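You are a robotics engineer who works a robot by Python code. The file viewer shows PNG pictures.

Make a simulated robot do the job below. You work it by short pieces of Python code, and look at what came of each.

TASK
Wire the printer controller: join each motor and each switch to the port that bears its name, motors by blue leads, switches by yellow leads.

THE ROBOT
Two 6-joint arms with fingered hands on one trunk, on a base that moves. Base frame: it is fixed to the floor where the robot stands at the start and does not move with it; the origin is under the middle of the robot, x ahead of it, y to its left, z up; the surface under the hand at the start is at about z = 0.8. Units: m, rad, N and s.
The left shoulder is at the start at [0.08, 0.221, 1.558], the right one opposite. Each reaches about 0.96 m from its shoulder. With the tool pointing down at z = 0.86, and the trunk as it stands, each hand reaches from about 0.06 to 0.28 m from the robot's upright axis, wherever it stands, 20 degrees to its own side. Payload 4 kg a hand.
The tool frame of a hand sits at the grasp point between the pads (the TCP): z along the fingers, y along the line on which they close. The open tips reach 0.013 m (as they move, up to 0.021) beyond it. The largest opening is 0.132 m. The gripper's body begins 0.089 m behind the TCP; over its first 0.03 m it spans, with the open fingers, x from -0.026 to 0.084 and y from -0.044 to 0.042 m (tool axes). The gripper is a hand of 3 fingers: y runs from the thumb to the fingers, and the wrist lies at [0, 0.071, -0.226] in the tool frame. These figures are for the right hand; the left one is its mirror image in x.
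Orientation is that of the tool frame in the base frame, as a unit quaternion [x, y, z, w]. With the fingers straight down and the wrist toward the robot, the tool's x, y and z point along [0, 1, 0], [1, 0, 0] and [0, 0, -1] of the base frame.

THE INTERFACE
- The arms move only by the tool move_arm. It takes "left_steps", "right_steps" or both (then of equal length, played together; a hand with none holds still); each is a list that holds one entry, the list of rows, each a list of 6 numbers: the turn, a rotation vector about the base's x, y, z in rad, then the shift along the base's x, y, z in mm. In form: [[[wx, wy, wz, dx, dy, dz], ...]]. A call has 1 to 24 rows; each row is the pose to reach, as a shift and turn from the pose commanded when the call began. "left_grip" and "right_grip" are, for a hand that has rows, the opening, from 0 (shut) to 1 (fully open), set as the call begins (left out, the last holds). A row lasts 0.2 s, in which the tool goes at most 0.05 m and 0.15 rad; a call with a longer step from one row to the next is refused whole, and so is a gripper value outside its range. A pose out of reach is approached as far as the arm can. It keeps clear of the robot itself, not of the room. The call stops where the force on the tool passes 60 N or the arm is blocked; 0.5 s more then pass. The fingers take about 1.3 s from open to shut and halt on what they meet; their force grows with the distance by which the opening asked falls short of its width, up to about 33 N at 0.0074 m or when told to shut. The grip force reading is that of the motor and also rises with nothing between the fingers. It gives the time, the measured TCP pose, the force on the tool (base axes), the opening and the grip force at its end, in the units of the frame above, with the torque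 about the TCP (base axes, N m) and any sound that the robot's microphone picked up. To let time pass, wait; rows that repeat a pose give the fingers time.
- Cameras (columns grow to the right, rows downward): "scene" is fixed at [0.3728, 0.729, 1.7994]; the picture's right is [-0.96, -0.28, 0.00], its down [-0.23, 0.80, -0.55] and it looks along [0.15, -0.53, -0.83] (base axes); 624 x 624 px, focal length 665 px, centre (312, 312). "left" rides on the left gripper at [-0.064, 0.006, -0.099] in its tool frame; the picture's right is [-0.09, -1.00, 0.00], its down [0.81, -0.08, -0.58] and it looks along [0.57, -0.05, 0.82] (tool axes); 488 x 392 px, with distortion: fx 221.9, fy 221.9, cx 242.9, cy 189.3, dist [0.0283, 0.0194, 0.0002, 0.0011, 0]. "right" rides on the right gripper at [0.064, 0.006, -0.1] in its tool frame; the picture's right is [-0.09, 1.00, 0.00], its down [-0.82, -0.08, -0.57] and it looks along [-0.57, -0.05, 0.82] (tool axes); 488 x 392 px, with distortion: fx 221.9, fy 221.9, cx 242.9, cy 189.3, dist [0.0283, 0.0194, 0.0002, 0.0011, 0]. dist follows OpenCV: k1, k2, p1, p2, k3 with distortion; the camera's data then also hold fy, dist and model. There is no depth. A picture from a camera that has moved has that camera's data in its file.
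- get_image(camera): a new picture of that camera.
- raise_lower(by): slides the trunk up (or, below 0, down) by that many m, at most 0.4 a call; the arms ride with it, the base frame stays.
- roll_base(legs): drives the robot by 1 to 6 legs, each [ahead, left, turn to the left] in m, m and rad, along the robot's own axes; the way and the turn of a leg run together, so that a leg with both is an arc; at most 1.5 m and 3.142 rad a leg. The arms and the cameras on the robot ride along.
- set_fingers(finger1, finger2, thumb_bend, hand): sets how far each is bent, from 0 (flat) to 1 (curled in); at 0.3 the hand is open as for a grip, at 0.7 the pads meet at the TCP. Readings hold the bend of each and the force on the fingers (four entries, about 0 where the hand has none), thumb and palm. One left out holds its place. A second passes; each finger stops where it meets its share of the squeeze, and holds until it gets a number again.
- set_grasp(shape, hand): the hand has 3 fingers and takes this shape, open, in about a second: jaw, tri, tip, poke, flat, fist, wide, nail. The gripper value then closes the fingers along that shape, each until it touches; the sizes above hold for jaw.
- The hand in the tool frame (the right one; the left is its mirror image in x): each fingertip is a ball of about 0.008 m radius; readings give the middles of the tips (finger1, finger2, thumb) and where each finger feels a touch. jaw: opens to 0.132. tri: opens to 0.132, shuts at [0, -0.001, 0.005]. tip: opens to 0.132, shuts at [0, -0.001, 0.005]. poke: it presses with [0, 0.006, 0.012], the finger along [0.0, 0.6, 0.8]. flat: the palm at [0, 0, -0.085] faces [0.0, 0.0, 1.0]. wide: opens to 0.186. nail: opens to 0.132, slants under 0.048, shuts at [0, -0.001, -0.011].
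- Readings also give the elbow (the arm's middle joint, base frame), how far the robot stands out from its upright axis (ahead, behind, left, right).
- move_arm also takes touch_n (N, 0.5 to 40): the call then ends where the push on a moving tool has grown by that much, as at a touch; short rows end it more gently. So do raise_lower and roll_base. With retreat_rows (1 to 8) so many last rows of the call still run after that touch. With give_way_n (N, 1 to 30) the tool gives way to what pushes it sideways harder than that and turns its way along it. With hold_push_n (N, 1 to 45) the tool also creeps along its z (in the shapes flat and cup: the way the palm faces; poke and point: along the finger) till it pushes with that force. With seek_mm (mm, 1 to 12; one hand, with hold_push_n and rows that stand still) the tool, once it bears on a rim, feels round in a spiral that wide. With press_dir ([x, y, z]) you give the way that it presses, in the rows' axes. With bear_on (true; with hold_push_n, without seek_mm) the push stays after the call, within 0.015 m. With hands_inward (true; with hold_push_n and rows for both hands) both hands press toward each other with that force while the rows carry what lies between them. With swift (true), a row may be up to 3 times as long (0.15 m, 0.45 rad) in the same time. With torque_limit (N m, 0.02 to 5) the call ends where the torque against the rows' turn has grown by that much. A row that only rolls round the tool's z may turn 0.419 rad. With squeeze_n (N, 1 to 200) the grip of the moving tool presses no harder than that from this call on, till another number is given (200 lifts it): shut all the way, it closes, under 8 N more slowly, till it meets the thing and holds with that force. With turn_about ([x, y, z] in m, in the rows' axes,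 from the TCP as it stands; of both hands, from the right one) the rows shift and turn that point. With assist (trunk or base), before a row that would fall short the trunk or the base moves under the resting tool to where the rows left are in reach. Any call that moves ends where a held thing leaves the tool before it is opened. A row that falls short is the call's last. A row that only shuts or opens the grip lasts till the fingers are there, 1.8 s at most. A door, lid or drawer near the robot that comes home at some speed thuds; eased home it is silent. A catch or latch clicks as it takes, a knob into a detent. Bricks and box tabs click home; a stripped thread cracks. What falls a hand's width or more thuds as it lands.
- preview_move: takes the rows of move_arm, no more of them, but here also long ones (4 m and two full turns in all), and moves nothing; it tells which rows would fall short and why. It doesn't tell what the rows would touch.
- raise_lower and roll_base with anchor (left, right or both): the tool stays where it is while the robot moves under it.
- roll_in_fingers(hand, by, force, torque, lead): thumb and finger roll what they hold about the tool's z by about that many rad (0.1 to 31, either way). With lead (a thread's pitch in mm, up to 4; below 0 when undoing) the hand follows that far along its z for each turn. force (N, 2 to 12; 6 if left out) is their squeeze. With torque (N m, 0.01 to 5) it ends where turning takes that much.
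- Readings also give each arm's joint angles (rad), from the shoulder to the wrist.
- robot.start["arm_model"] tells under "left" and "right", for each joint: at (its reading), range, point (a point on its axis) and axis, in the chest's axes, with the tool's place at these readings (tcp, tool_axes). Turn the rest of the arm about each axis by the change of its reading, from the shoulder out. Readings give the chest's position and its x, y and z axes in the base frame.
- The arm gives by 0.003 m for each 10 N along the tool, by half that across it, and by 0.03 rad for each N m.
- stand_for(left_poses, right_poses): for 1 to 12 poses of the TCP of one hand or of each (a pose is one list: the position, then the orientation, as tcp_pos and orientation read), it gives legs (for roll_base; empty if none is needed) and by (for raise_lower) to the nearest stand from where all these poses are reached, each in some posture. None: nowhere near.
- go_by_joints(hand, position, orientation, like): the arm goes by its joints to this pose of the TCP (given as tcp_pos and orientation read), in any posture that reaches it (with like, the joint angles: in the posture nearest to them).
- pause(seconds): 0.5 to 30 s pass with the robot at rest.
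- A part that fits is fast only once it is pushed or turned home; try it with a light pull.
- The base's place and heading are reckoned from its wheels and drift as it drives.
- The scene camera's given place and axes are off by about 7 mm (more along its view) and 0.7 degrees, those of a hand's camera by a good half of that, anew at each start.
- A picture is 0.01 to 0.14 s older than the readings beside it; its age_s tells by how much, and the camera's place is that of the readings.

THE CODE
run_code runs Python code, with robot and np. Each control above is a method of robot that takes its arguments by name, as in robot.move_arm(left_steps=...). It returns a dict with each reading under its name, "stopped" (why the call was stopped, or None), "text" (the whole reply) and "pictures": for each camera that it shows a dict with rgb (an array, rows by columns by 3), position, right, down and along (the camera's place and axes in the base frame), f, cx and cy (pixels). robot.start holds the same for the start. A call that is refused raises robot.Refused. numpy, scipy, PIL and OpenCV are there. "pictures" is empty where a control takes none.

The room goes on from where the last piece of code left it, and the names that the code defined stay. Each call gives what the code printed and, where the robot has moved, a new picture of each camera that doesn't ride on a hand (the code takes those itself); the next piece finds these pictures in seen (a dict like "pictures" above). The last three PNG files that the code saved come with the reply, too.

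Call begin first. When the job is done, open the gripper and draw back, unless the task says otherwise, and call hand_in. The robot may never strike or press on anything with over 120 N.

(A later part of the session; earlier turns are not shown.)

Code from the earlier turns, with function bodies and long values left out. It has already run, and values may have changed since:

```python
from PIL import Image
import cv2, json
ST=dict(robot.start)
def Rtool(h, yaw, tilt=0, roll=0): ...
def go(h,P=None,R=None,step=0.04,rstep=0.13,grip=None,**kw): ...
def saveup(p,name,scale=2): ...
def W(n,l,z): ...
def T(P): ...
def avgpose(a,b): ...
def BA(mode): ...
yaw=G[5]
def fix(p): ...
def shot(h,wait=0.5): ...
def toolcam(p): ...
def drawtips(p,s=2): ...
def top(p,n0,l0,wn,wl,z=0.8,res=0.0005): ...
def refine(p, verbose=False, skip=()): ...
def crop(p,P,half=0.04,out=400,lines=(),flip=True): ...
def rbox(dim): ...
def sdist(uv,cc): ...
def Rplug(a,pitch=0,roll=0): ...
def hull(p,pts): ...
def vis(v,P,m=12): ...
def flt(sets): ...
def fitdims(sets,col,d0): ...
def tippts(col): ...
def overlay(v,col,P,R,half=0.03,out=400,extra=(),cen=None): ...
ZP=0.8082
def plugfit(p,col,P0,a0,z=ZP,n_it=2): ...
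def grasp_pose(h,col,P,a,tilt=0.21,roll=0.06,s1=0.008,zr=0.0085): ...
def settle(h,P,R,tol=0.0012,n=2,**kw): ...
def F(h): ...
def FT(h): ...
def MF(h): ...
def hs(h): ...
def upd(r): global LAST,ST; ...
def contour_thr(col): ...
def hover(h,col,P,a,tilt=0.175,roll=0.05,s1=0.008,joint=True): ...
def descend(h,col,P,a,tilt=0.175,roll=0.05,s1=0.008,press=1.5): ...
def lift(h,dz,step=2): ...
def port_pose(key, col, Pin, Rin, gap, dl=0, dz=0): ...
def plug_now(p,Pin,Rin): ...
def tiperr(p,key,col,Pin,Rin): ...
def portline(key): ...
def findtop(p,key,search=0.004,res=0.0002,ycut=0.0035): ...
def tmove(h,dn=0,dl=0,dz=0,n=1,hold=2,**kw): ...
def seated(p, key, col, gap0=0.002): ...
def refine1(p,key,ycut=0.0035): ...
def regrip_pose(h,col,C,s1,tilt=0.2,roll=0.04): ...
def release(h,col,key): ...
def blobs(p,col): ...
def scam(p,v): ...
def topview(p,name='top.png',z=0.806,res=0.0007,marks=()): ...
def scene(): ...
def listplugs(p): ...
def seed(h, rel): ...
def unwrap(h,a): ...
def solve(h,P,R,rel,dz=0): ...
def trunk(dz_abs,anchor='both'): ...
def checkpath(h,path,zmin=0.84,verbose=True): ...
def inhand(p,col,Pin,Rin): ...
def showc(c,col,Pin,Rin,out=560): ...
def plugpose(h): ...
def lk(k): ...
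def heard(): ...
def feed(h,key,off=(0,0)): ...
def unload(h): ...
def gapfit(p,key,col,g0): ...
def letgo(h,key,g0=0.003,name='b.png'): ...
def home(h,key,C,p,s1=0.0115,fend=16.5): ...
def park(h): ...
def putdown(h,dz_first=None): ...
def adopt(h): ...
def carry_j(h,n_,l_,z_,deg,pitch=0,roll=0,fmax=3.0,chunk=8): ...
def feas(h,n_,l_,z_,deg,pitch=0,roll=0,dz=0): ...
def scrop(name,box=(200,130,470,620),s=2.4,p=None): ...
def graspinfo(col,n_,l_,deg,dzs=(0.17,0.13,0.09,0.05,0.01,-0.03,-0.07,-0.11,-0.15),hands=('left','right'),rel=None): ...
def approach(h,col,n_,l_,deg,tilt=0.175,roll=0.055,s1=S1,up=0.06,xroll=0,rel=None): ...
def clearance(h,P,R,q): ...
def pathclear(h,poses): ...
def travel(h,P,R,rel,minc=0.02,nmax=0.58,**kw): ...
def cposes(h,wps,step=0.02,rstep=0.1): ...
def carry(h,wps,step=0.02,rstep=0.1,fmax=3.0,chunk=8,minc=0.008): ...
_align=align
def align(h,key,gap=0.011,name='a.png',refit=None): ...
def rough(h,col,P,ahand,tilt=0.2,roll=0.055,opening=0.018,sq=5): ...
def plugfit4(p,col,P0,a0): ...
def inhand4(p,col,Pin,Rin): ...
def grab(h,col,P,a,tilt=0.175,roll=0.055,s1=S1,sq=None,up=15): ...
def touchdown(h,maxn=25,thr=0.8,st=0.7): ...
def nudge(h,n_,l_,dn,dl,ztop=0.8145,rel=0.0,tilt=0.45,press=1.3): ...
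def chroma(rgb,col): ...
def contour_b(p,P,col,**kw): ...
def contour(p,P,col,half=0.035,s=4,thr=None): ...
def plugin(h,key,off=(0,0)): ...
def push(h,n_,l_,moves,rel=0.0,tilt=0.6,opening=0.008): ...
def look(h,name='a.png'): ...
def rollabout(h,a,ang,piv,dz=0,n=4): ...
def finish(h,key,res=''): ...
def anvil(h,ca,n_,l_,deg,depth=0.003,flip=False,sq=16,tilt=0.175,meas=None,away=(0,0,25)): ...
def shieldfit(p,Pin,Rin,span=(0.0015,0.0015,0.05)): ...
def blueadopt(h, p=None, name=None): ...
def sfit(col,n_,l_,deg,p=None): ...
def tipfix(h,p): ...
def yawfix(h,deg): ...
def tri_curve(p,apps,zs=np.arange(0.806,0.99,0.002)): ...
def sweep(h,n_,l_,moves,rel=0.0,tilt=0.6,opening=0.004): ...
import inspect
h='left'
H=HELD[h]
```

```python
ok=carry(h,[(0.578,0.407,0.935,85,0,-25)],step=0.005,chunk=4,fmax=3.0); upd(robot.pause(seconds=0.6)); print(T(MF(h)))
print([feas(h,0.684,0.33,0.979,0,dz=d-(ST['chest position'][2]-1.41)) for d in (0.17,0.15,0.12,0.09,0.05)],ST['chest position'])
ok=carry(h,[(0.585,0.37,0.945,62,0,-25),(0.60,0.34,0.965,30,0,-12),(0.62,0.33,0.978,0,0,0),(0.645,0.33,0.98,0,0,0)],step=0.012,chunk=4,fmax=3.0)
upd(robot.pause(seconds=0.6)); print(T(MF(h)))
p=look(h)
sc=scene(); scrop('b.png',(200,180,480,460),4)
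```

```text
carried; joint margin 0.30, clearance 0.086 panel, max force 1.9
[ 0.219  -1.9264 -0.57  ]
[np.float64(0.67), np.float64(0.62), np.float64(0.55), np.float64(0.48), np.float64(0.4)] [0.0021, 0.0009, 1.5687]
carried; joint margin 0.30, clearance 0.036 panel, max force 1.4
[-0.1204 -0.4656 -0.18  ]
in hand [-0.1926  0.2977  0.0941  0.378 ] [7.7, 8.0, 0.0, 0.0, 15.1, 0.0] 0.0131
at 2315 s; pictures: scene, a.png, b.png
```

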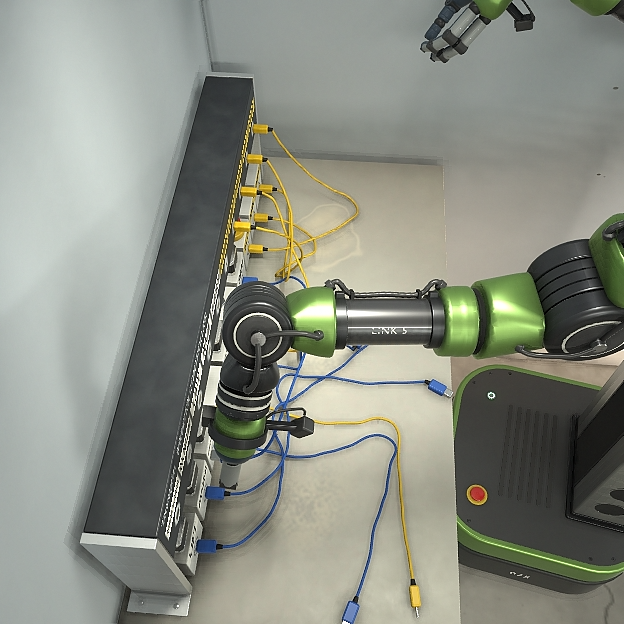

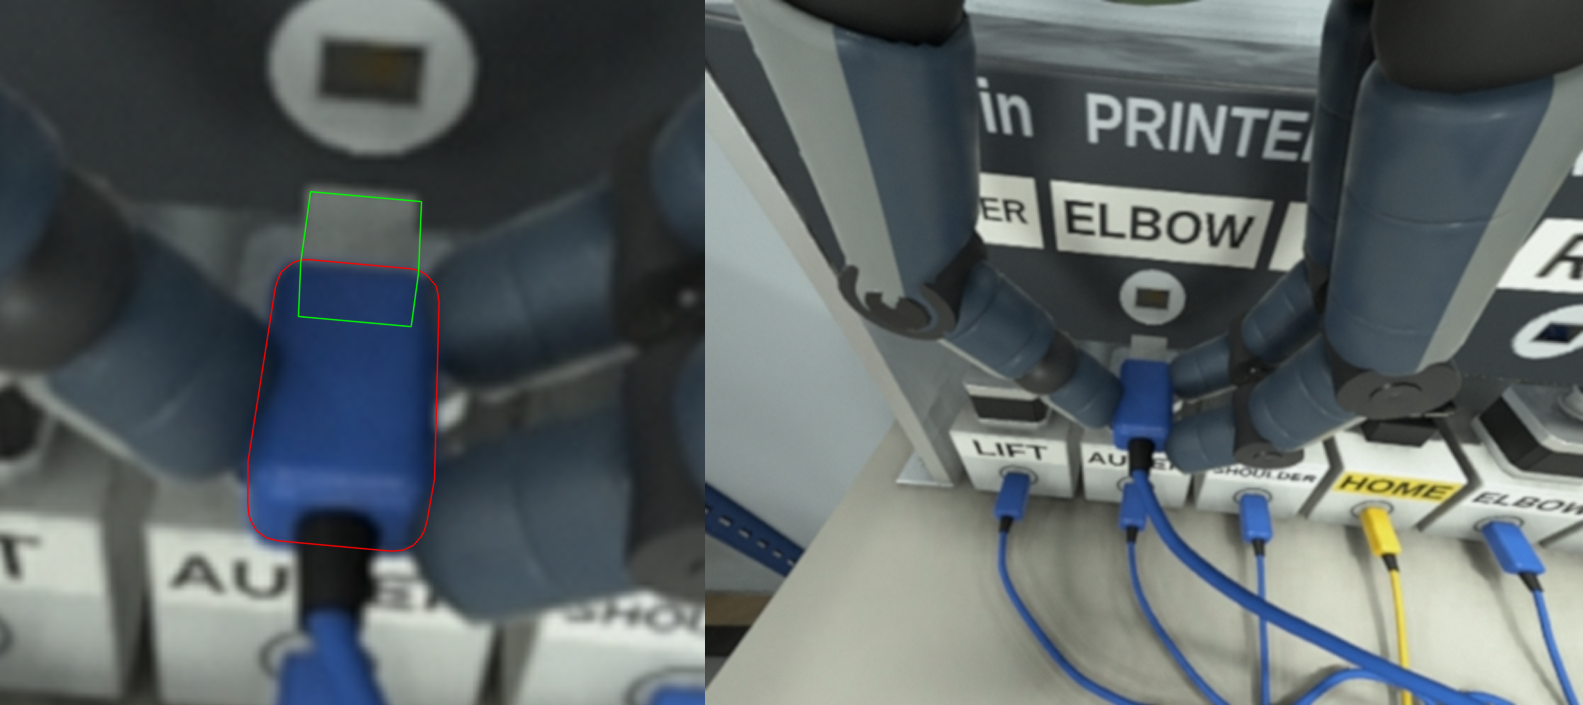

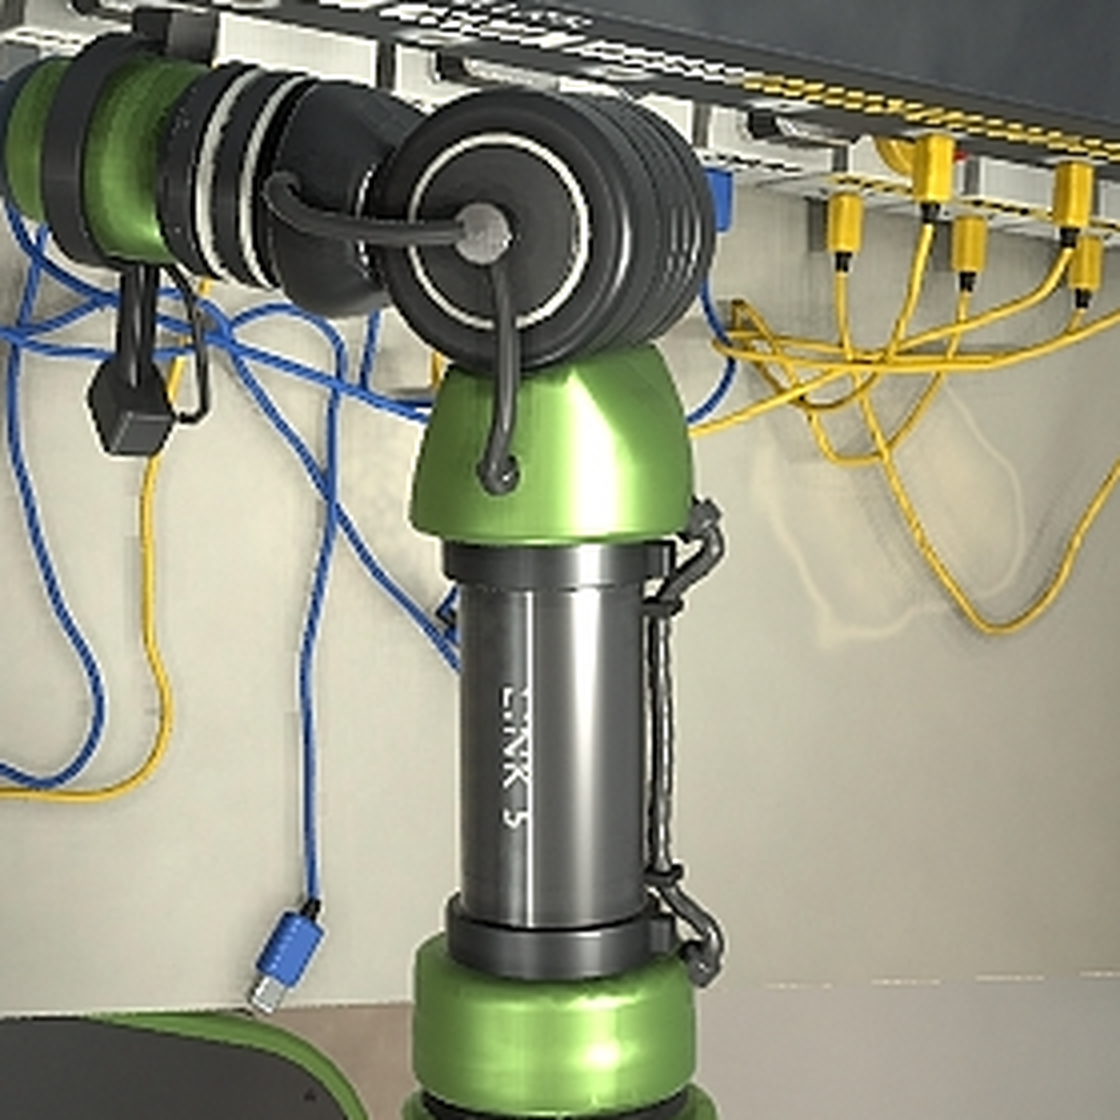

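```python
r4=inhand4(p,'b',H['Pin'],H['Rin']); print(r4[1]); print(inhand4(H['ref'],'b',H['Pin'],H['Rin'])[1])
print(shieldfit(p,H['Pin'],H['Rin']))
def corners(p,Pin,Rin,half=0.028,out=600): return overlay(toolcam(p),'b',Pin,Rin,out=out,half=half)
ims=[corners(H['ref'],H['Pin'],H['Rin']),corners(p,H['Pin'],H['Rin']),corners(p,*r4[0])]
Image.fromarray(np.hstack(ims)).save('a.png')
print(LAST.get('left_touch'))
```

```text
[-0.4172  0.2725  0.1918 -2.3469  0.2311]
[ 0.588   0.023  -1.2229  1.5134  0.3324]
(np.float32(23.421383), np.float64(0.0005), np.float64(0.0004500000000000001))
[[-0.0115, 0.0094, 0.0052], [0.0112, 0.0079, 0.0046], [-0.001, -0.0086, 0.0039]]
at 2315 s; pictures: a.png
```

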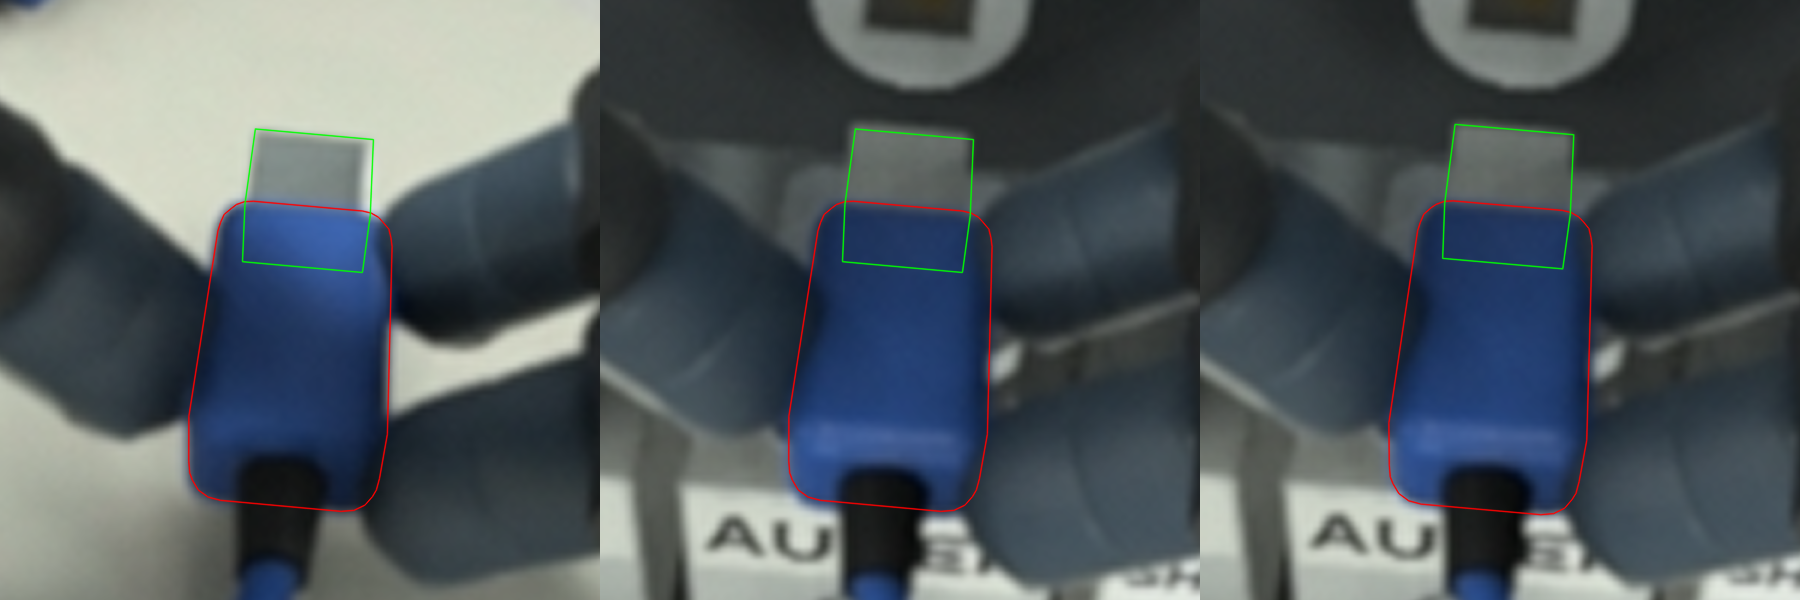

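```python
H['Pin'],H['Rin']=r4[0]
key=('U',1); p=_align(h,key)
```

```text
in-hand fit [-0.26  0.05 -0.34  0.28] at pick [ 0.53 -0.3  -1.42  0.35]
tip [-11.451   -0.8418  -1.4834] [ 0.2829  0.1197 -0.0682] 0.9296829 [ 0.0003 -0.0008  0.0002]
at 2318 s; pictures: scene, a.png
```

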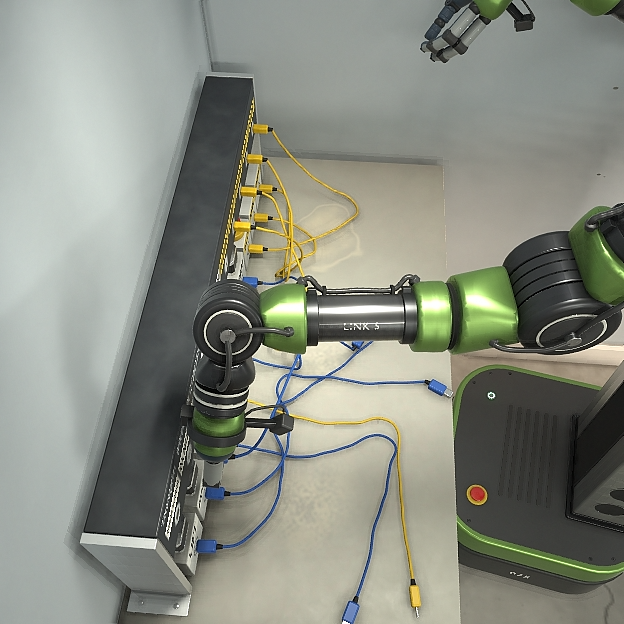

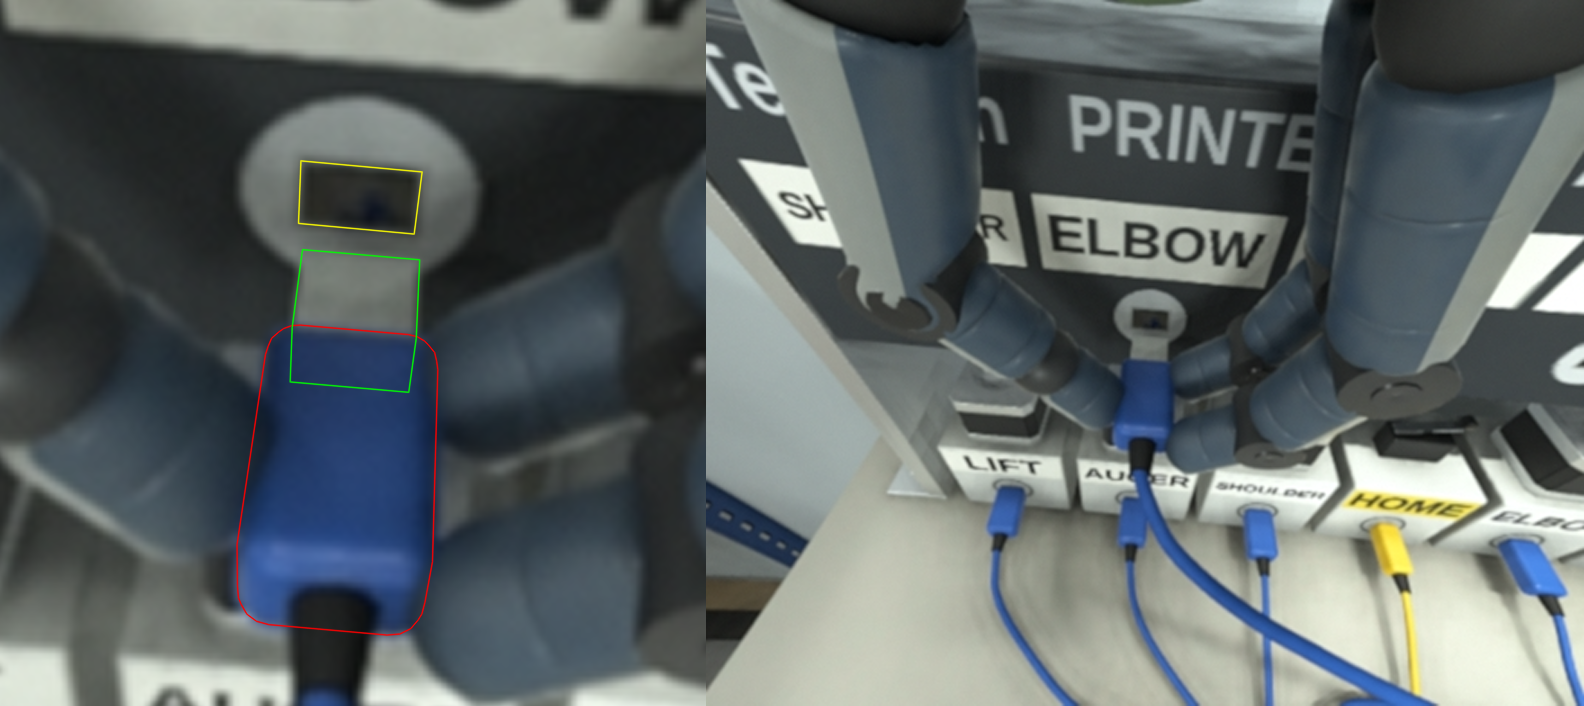

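```python
print(plugin(h,key))
```

```text
tip [-8.4 -0.8  1.1] [-0.2  0.1 -0.1] 0.8669627
tip [-5.6 -0.5  0.1] 0.7652414
deep -1:0.2 0:-0.1 1:1.6 2:2.9 3:3.7 4:3.6 5:3.6 6:4.7 7:5.7 8:7.1 9:8.0 10:8.9 11:10.9(-1.4,1.4) 12:11.6(-1.5,1.3) 13:10.9(-1.6,1.7) tcp n 0.6804 [8.5, 10.8, 0.0, 0.0, 15.7, 0.0]
in hand now [-1.1 -0.3 -2.   0.3]
gap,lat [ 2.8 -1.4] 0.3 0.9741307
regrip corr [ 0.4 -0.2 -0.8]
[7.8, 9.5, 0.0, 0.0, 19.0, 0.0] [-0.2  0.3  0. ]
>>> heard: snap
snap 2.0 3.1 5.0 7.5 9.2 11.0 12.5 13.4 14.7(0.3,2.1) 14.6*(0.5,2.1) 14.8 17.0(0.7,2.0) tcp n 0.6739 [9.4, 10.4, 0.1, 0.0, 20.7, 0.0]
gap,lat [ 0.3 -1.2] 0.51 0.97408855
True
at 2357 s; pictures: scene, b.png
```

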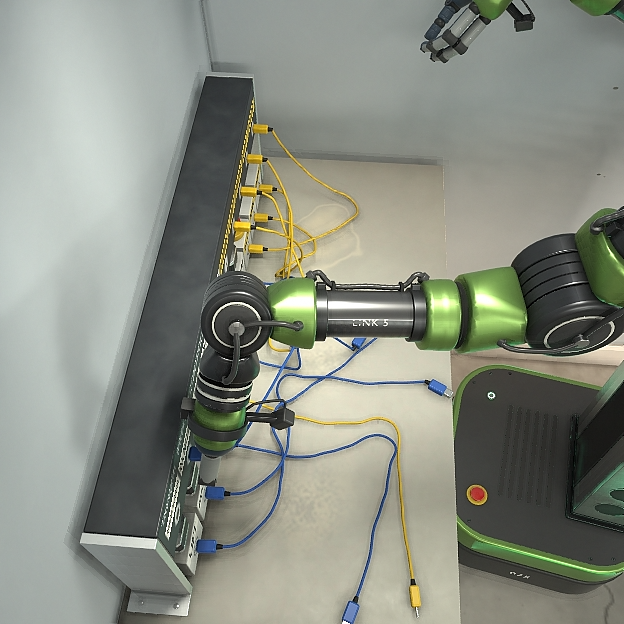

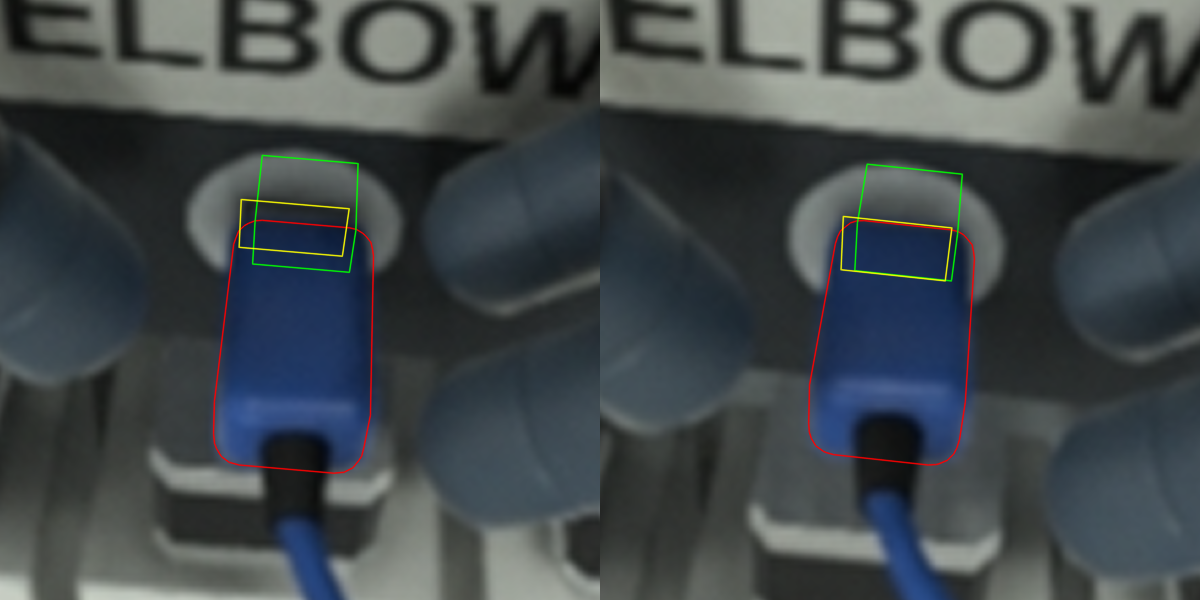

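```python
tmove(h,-25,0,25,n=3,hold=0); tmove(h,-70,0,20,n=4,hold=0); park('left')
sc=scene(); topview(sc); listplugs(sc); scrop('b.png',(200,180,480,460),4)
```

```text
b [[0.688, -0.071], [0.425, 0.002], [0.586, 0.036], [0.481, 0.036], [0.588, 0.054], [0.687, 0.087], [0.348, 0.118], [0.686, 0.247], [0.688, 0.324], [0.687, 0.403], [0.474, 0.474]]
y [[0.687, -0.307], [0.688, -0.229], [0.627, -0.217], [0.622, -0.179], [0.688, -0.15], [0.616, -0.145], [0.688, 0.008], [0.688, 0.166], [0.386, 0.447]]
at 2361 s; pictures: scene, top.png, b.png
```

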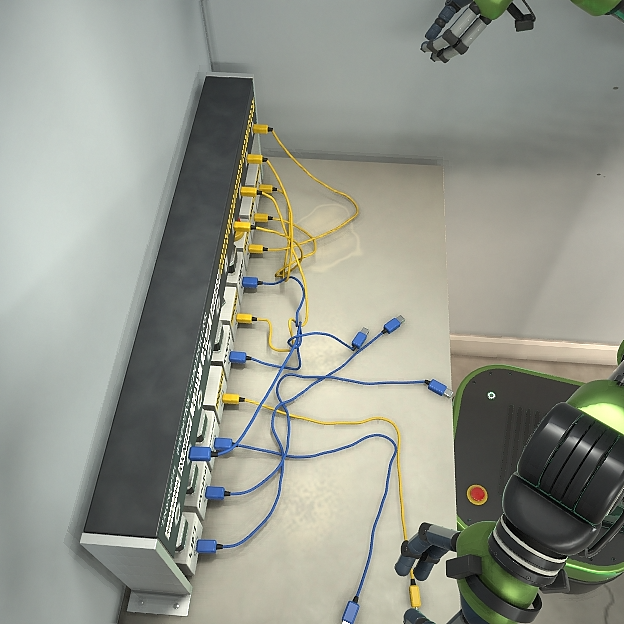

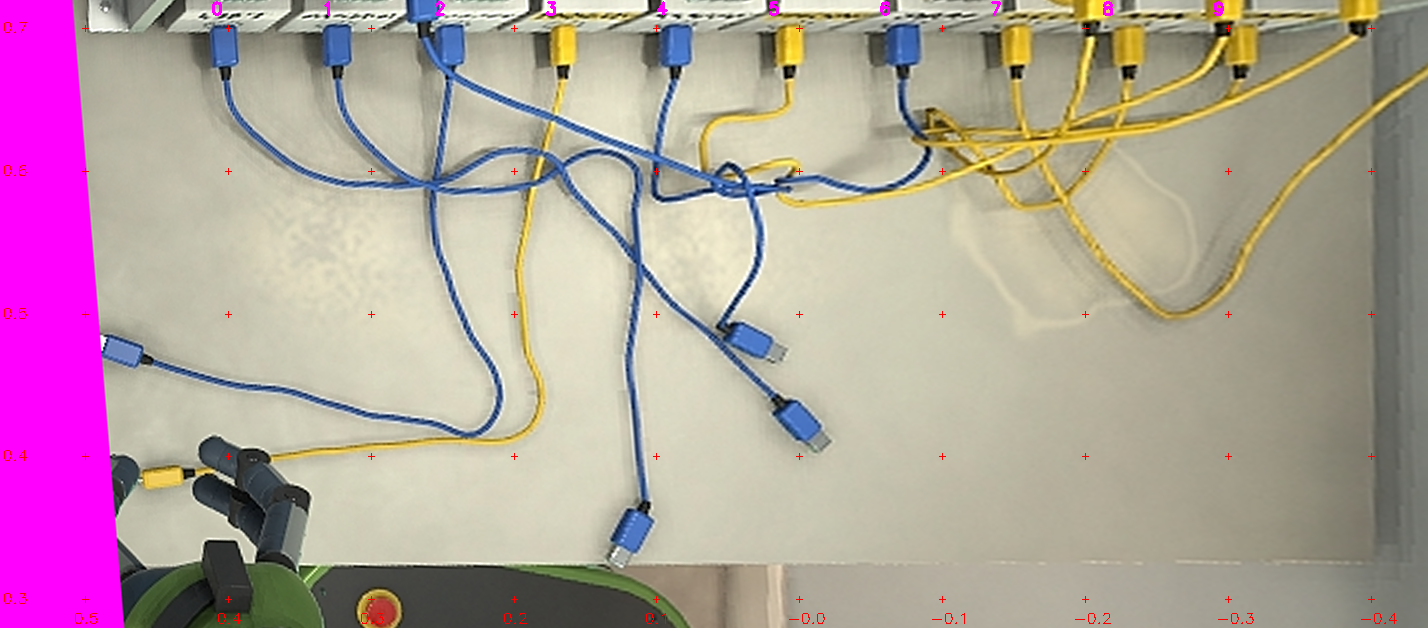

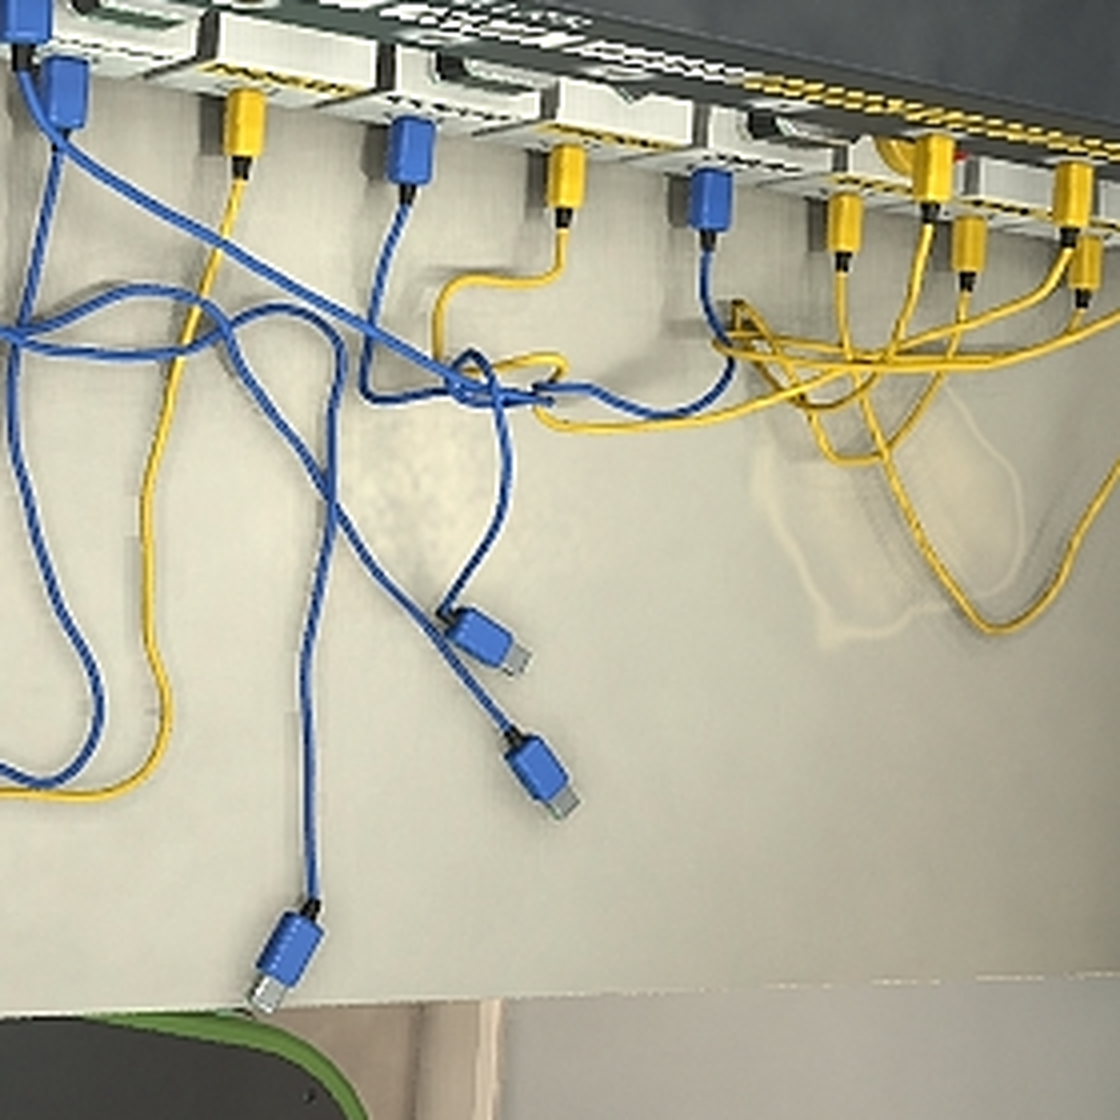

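```python
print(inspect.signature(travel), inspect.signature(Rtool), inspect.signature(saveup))
travel('left',W(0.53,0.12,0.93),Rtool('left',yaw-0.3,0.2),-0.3)
p1=shot('left')
go('left',W(0.55,-0.03,0.93),Rtool('left',yaw+0.1,0.2),step=0.02)
p2=shot('left')
Image.fromarray(np.hstack([cv2.resize(x['rgb'][::-1,::-1],None,fx=2,fy=2,interpolation=cv2.INTER_CUBIC) for x in(p1,p2)])).save('a.png')
```

```text
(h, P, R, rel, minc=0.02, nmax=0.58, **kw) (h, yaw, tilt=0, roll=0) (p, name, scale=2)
at 2368 s; pictures: scene, a.png
```

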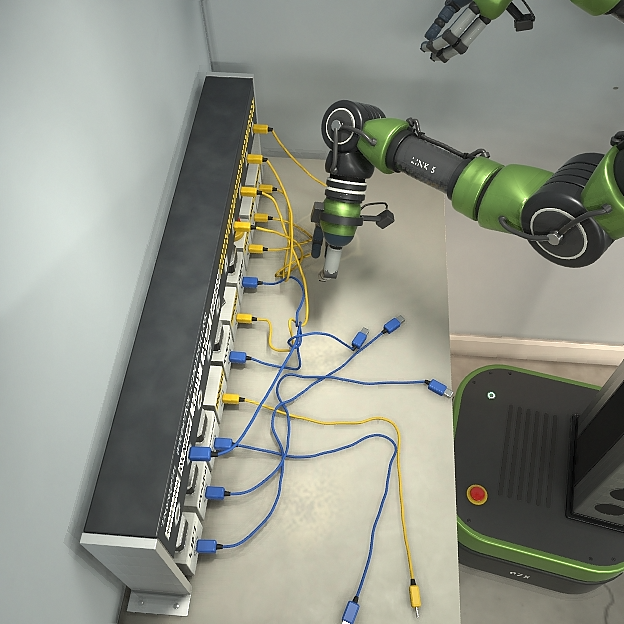

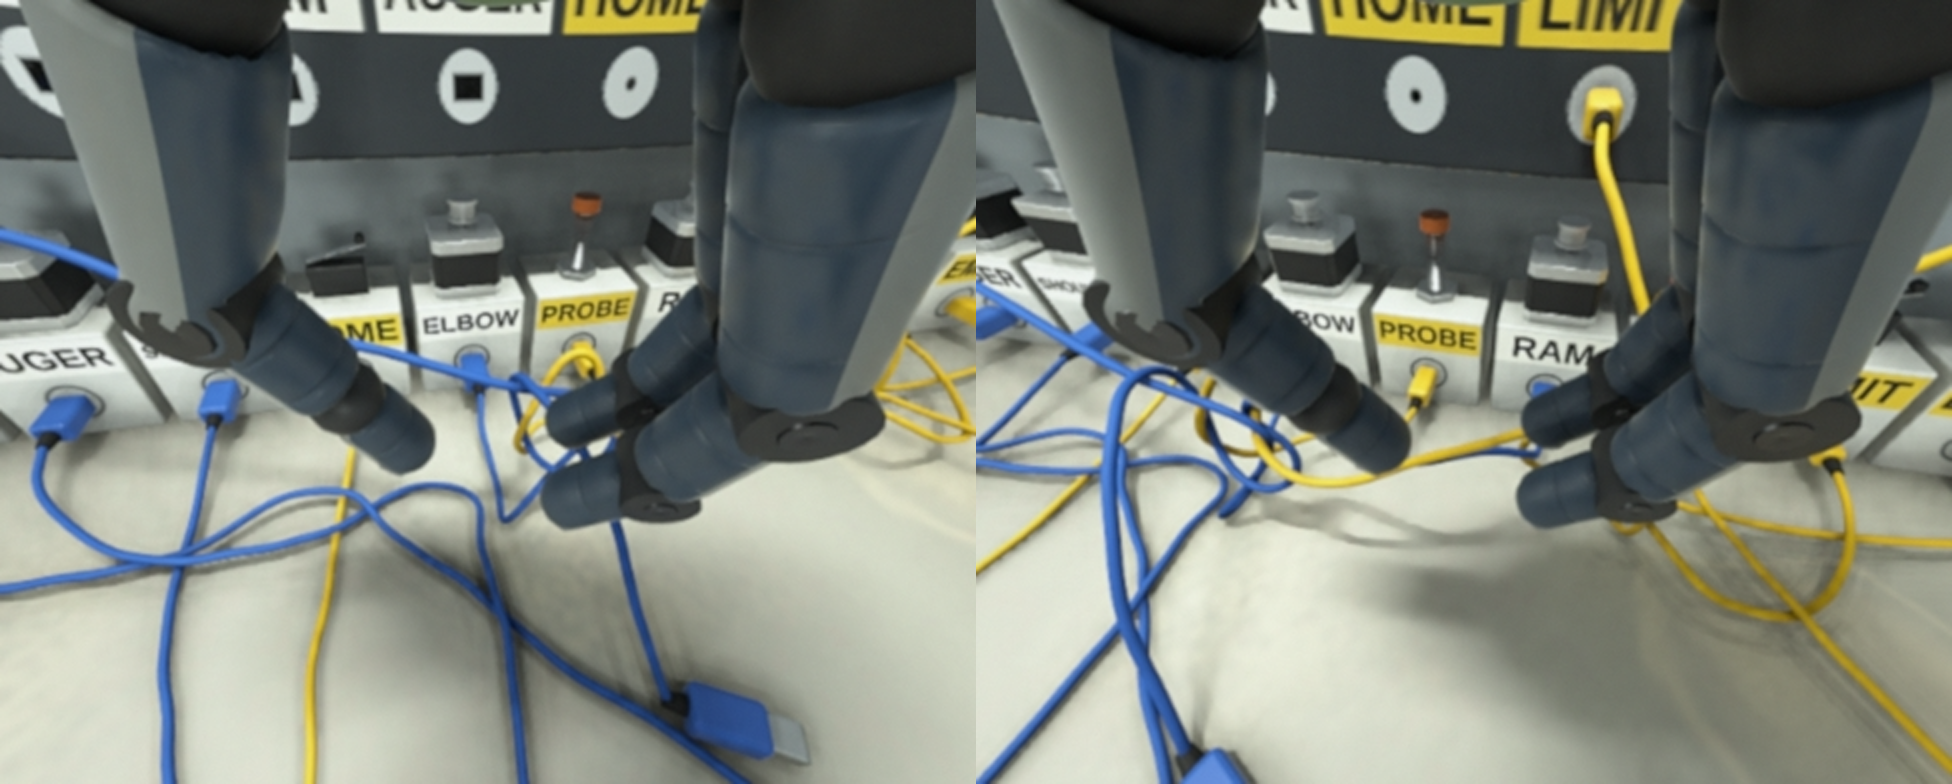

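```python
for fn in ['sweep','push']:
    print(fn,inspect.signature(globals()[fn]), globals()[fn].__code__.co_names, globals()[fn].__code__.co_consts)
go('left',W(0.47,0.05,0.90),Rtool('left',yaw+0.1,0.0),step=0.02)
p=shot('left'); P,a,e=plugfit(p,'b',W(0.481,0.036,ZP),yaw+np.radians(243)); print(T(P),np.degrees(a-yaw),e)
Image.fromarray(np.hstack([overlay(p,'b',P,Rplug(a),out=705,half=0.06),cv2.resize(p['rgb'][::-1,::-1],None,fx=1.8,fy=1.8,interpolation=cv2.INTER_CUBIC)[:705]])).save('a.png')
```

```text
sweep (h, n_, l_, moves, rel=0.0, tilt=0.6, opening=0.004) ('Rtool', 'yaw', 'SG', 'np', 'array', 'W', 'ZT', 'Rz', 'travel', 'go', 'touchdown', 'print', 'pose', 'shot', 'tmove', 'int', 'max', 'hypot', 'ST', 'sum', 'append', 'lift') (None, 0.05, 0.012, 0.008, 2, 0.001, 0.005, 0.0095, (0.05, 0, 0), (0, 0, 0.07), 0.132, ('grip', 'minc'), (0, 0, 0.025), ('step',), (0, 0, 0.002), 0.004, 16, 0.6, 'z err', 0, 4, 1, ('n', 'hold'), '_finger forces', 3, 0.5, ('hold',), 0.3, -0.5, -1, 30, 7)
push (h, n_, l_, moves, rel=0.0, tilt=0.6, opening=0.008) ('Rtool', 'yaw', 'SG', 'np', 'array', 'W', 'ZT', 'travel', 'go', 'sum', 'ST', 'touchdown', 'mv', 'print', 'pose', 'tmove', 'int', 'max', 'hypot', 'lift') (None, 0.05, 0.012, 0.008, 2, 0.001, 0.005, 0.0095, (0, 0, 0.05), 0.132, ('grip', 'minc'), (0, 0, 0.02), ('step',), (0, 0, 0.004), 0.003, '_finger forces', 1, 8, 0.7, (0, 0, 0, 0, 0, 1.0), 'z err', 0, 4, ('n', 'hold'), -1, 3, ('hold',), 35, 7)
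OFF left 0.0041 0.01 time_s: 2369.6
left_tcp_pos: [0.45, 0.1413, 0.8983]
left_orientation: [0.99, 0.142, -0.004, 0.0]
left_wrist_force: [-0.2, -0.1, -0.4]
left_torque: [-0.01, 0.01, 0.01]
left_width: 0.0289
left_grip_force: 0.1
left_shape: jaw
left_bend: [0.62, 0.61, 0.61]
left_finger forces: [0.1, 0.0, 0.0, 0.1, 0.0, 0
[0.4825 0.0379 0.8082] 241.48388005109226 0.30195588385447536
at 2370 s; pictures: scene, a.png
```

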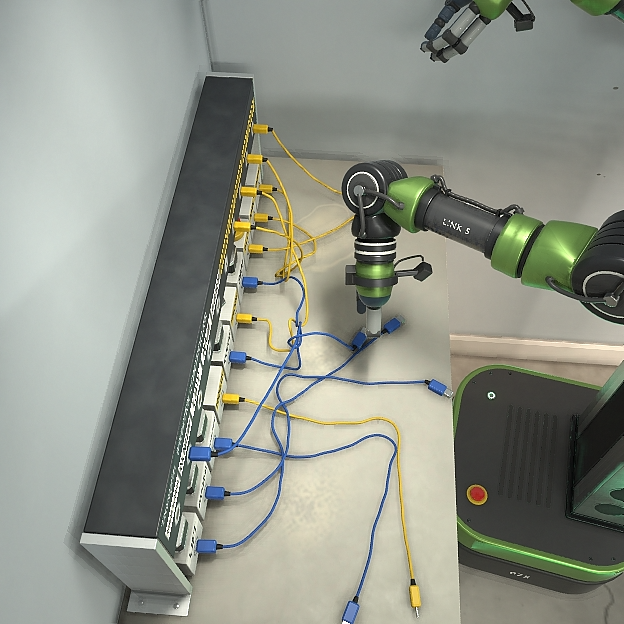

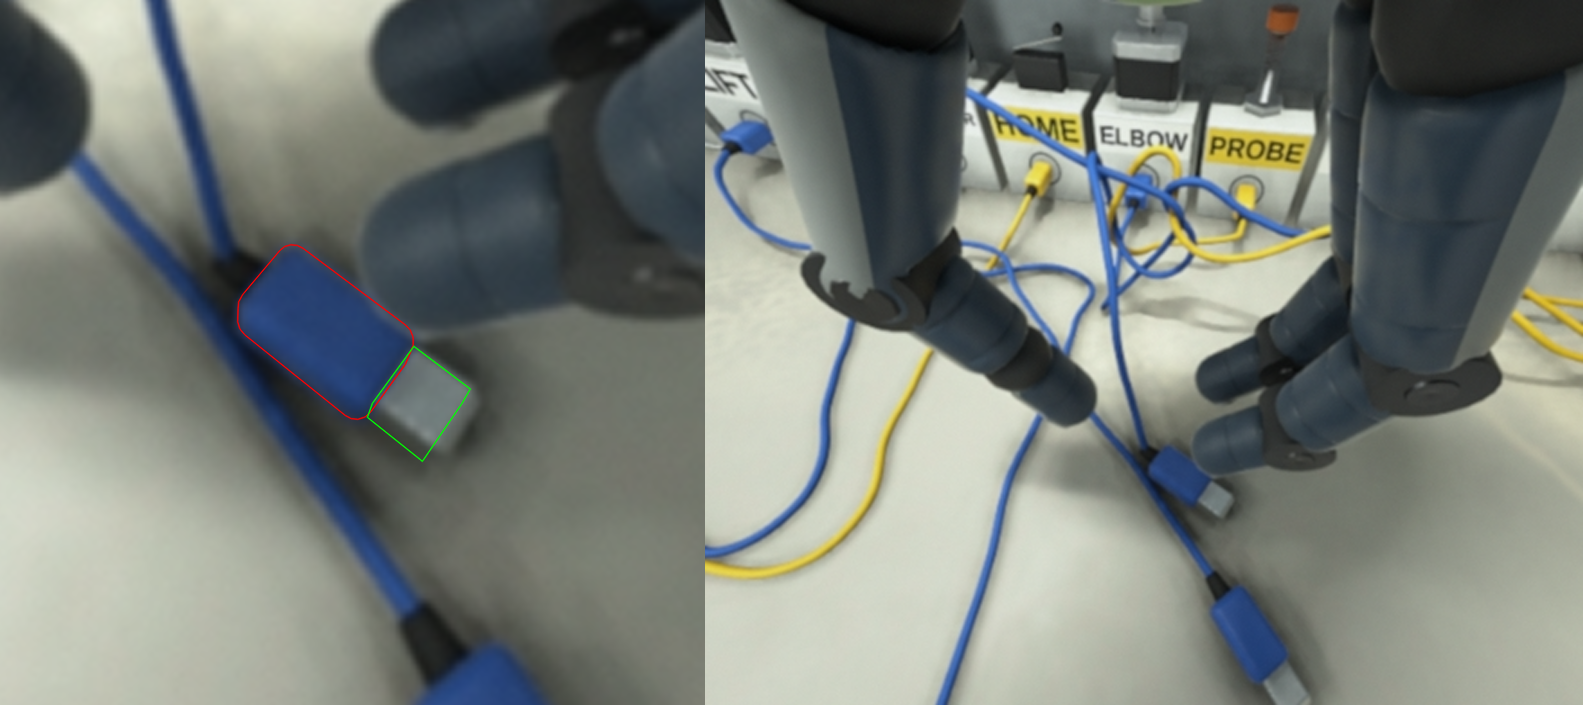

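```python
Pl,al,e=plugfit(p,'b',W(0.425,0.002,ZP),yaw+np.radians(221)); print(T(Pl),np.degrees(al-yaw),e)
d=np.array([np.cos(np.radians(124)),np.sin(np.radians(124))]); s=T(Pl)[:2]-0.023*d+0.001*np.array([0.75,0.66])
print(s)
push('left',s[0],s[1],[tuple(d*28),tuple(d*25)],rel=np.radians(124))
p=shot('left'); saveup(p,'a.png'); sc=scene(); scrop('b.png',(250,260,480,460),5)
```

```text
[0.4262 0.0033 0.8082] 223.51259221583229 0.09814793781055187
[ 0.4398 -0.0151]
Traceback (most recent call last):
  File "code213", line 4, in <module>
    push('left',s[0],s[1],[tuple(d*28),tuple(d*25)],rel=np.radians(124))
    ~~~~^^^^^^^^^^^^^^^^^^^^^^^^^^^^^^^^^^^^^^^^^^^^^^^^^^^^^^^^^^^^^^^^
  File "code86", line 5, in push
    travel(h,P+[0,0,0.05],R,rel,grip=opening/0.132,minc=0.005); go(h,P+[0,0,0.02],R,step=0.008); go(h,P+[0,0,0.004],R,step=0.003)
    ~~~~~~^^^^^^^^^^^^^^^^^^^^^^^^^^^^^^^^^^^^^^^^^^^^^^^^^^^^
  File "code58", line 22, in travel
    q1,ok,m=solve(h,P,R,rel); assert ok,('no ik',q1)
                                     ^^
AssertionError: ('no ik', array([-0.3654,  0.6936,  0.    ,  0.2116,  0.4581, -1.6981,  1.2196]))
at 2370 s; pictures: none, as the robot has not moved
```

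```python
for rel in (124,140,155,100,80):
    out=[]
    for tilt in (0.6,0.45,0.3,0.2,0.1):
        R=Rtool('left',yaw+np.radians(rel),tilt,0.05)
        ms=[]
        for (n_,l_,z_) in [(0.44,-0.015,0.862),(0.44,-0.015,0.812),(0.41,0.03,0.812),(0.41,0.03,0.847)]:
            q,ok,m=solve('left',W(n_,l_,z_),R,np.radians(rel)); ms.append(round(float(m),2) if ok else None)
        out.append((tilt,ms))
    print(rel,out)
```

```text
124 [(0.6, [None, None, None, None]), (0.45, [0.03, None, None, 0.18]), (0.3, [0.22, None, 0.31, 0.17]), (0.2, [0.22, 0.24, 0.31, 0.18]), (0.1, [0.24, 0.42, 0.32, 0.21])]
140 [(0.6, [None, None, None, None]), (0.45, [0.24, None, 0.08, 0.25]), (0.3, [0.31, 0.07, 0.38, 0.26]), (0.2, [0.33, 0.38, 0.4, 0.29]), (0.1, [0.36, 0.52, 0.43, 0.33])]
155 [(0.6, [None, None, None, 0.2]), (0.45, [0.39, None, 0.28, 0.33]), (0.3, [0.41, 0.31, 0.47, 0.37]), (0.2, [0.45, 0.51, 0.51, 0.41]), (0.1, [0.5, 0.64, 0.55, 0.47])]
100 [(0.6, [None, None, None, None]), (0.45, [None, None, None, 0.09]), (0.3, [0.12, None, 0.23, 0.06]), (0.2, [0.1, -0.05, 0.21, 0.07]), (0.1, [0.1, 0.28, 0.2, 0.08])]
80 [(0.6, [None, None, None, 0.1]), (0.45, [0.13, None, 0.09, 0.03]), (0.3, [0.05, None, 0.17, 0.01]), (0.2, [0.04, None, 0.16, 0.01]), (0.1, [0.03, 0.19, 0.15, 0.01])]
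at 2370 s; pictures: none, as the robot has not moved
```

```python
push('left',s[0],s[1],[tuple(d*28),tuple(d*25)],rel=np.radians(140),tilt=0.22)
p=shot('left'); saveup(p,'a.png'); sc=scene(); scrop('b.png',(250,260,480,460),5)
```

```text
z err 0.0059613572652990054
[1.4, 3.4, 0.0, 0.0, 0.0, 0.1]
[1.4, 2.0, 0.1, 0.0, 0.0, 0.1]
at 2384 s; pictures: scene, a.png, b.png
```

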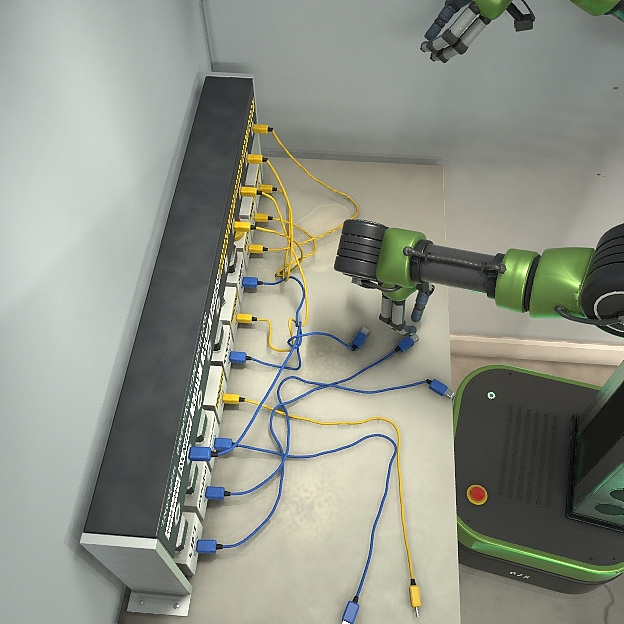

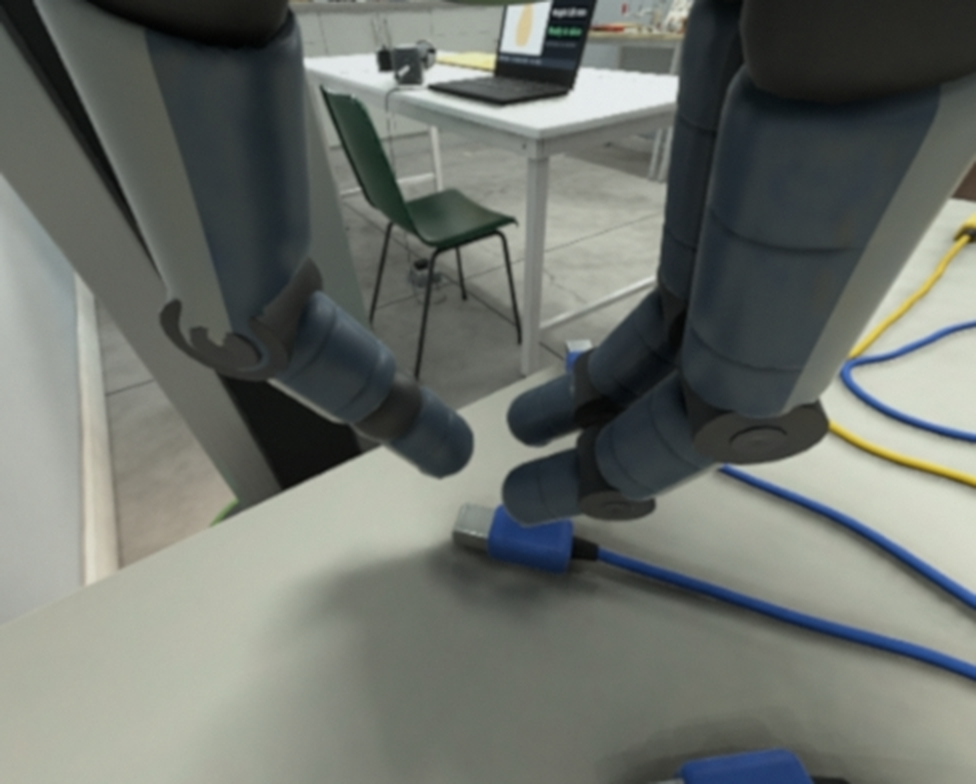

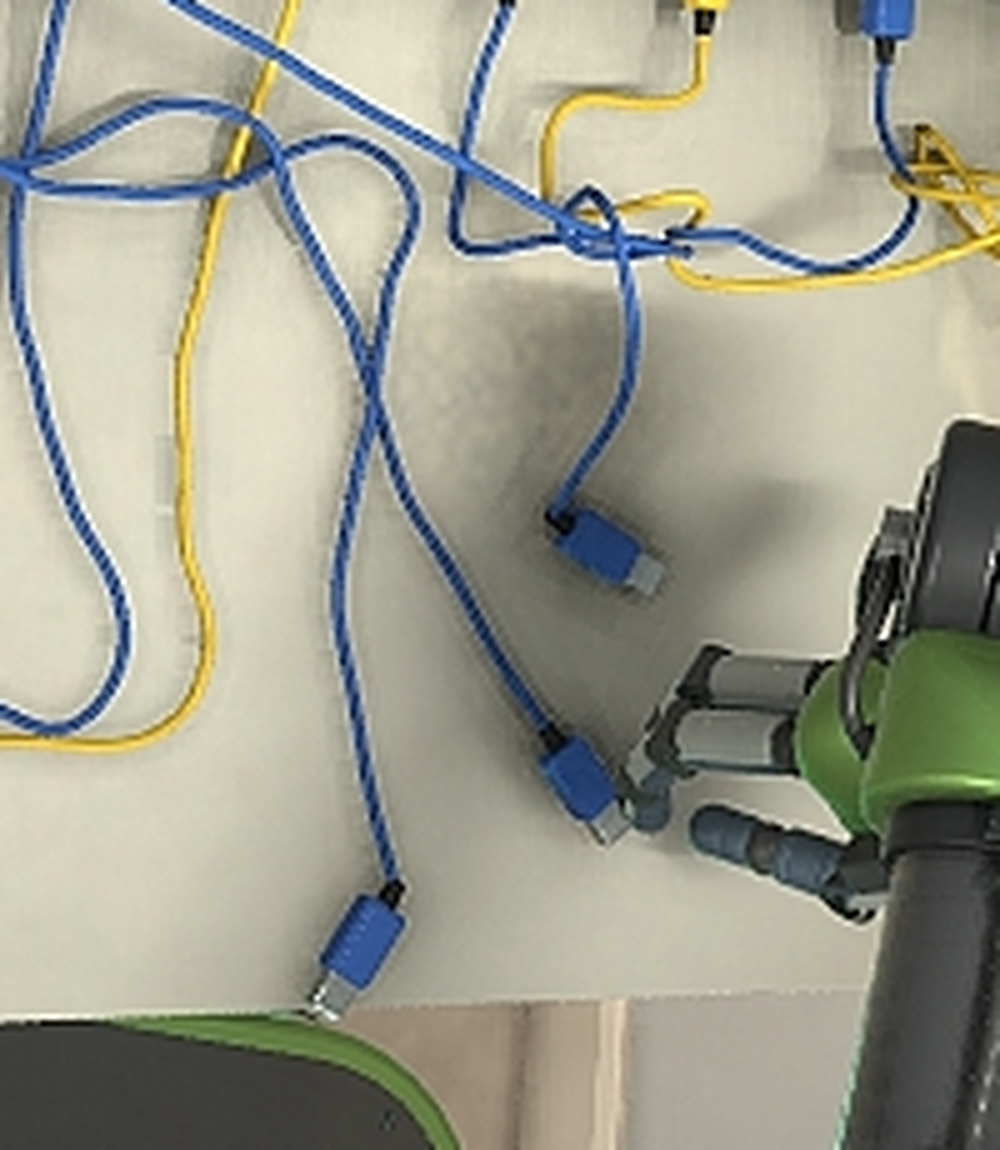

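```python
listplugs(sc); m=sfit('b',0.40,0.037,222)
Pl,al,e=plugfit(p,'b',*m); print(T(Pl),np.degrees(al-yaw),e)
graspinfo('b',0.4825,0.038,244,hands=('left',),rel=244,dzs=(0.17,0.15,0.12))
P,a=approach(h,'b',0.4825,0.038,244,rel=244)
```

```text
b [[0.688, -0.071], [0.586, 0.036], [0.481, 0.036], [0.401, 0.038], [0.588, 0.053], [0.687, 0.087], [0.347, 0.118], [0.686, 0.247], [0.688, 0.324], [0.687, 0.403], [0.474, 0.474]]
y [[0.688, -0.307], [0.688, -0.229], [0.627, -0.217], [0.622, -0.179], [0.688, -0.15], [0.616, -0.145], [0.688, 0.008], [0.688, 0.166], [0.386, 0.446]]
scene fit [0.4015 0.0386] 222.5 0.09
[0.4006 0.0392 0.8082] 220.0921174693579 0.13771377692490105
b 0.4825 0.038 244 l: [0.17] 0.24/0.15 q7 2.8; [0.15] 0.19/0.12 q7 2.8; [0.12] 0.14/0.08 q7 2.9;
plug [0.4817 0.0362 0.8082] 242.9 0.15
plug [0.4809 0.0363 0.8082] 242.94009711584826 0.21713177255189464
at 2391 s; pictures: scene, a.png
```

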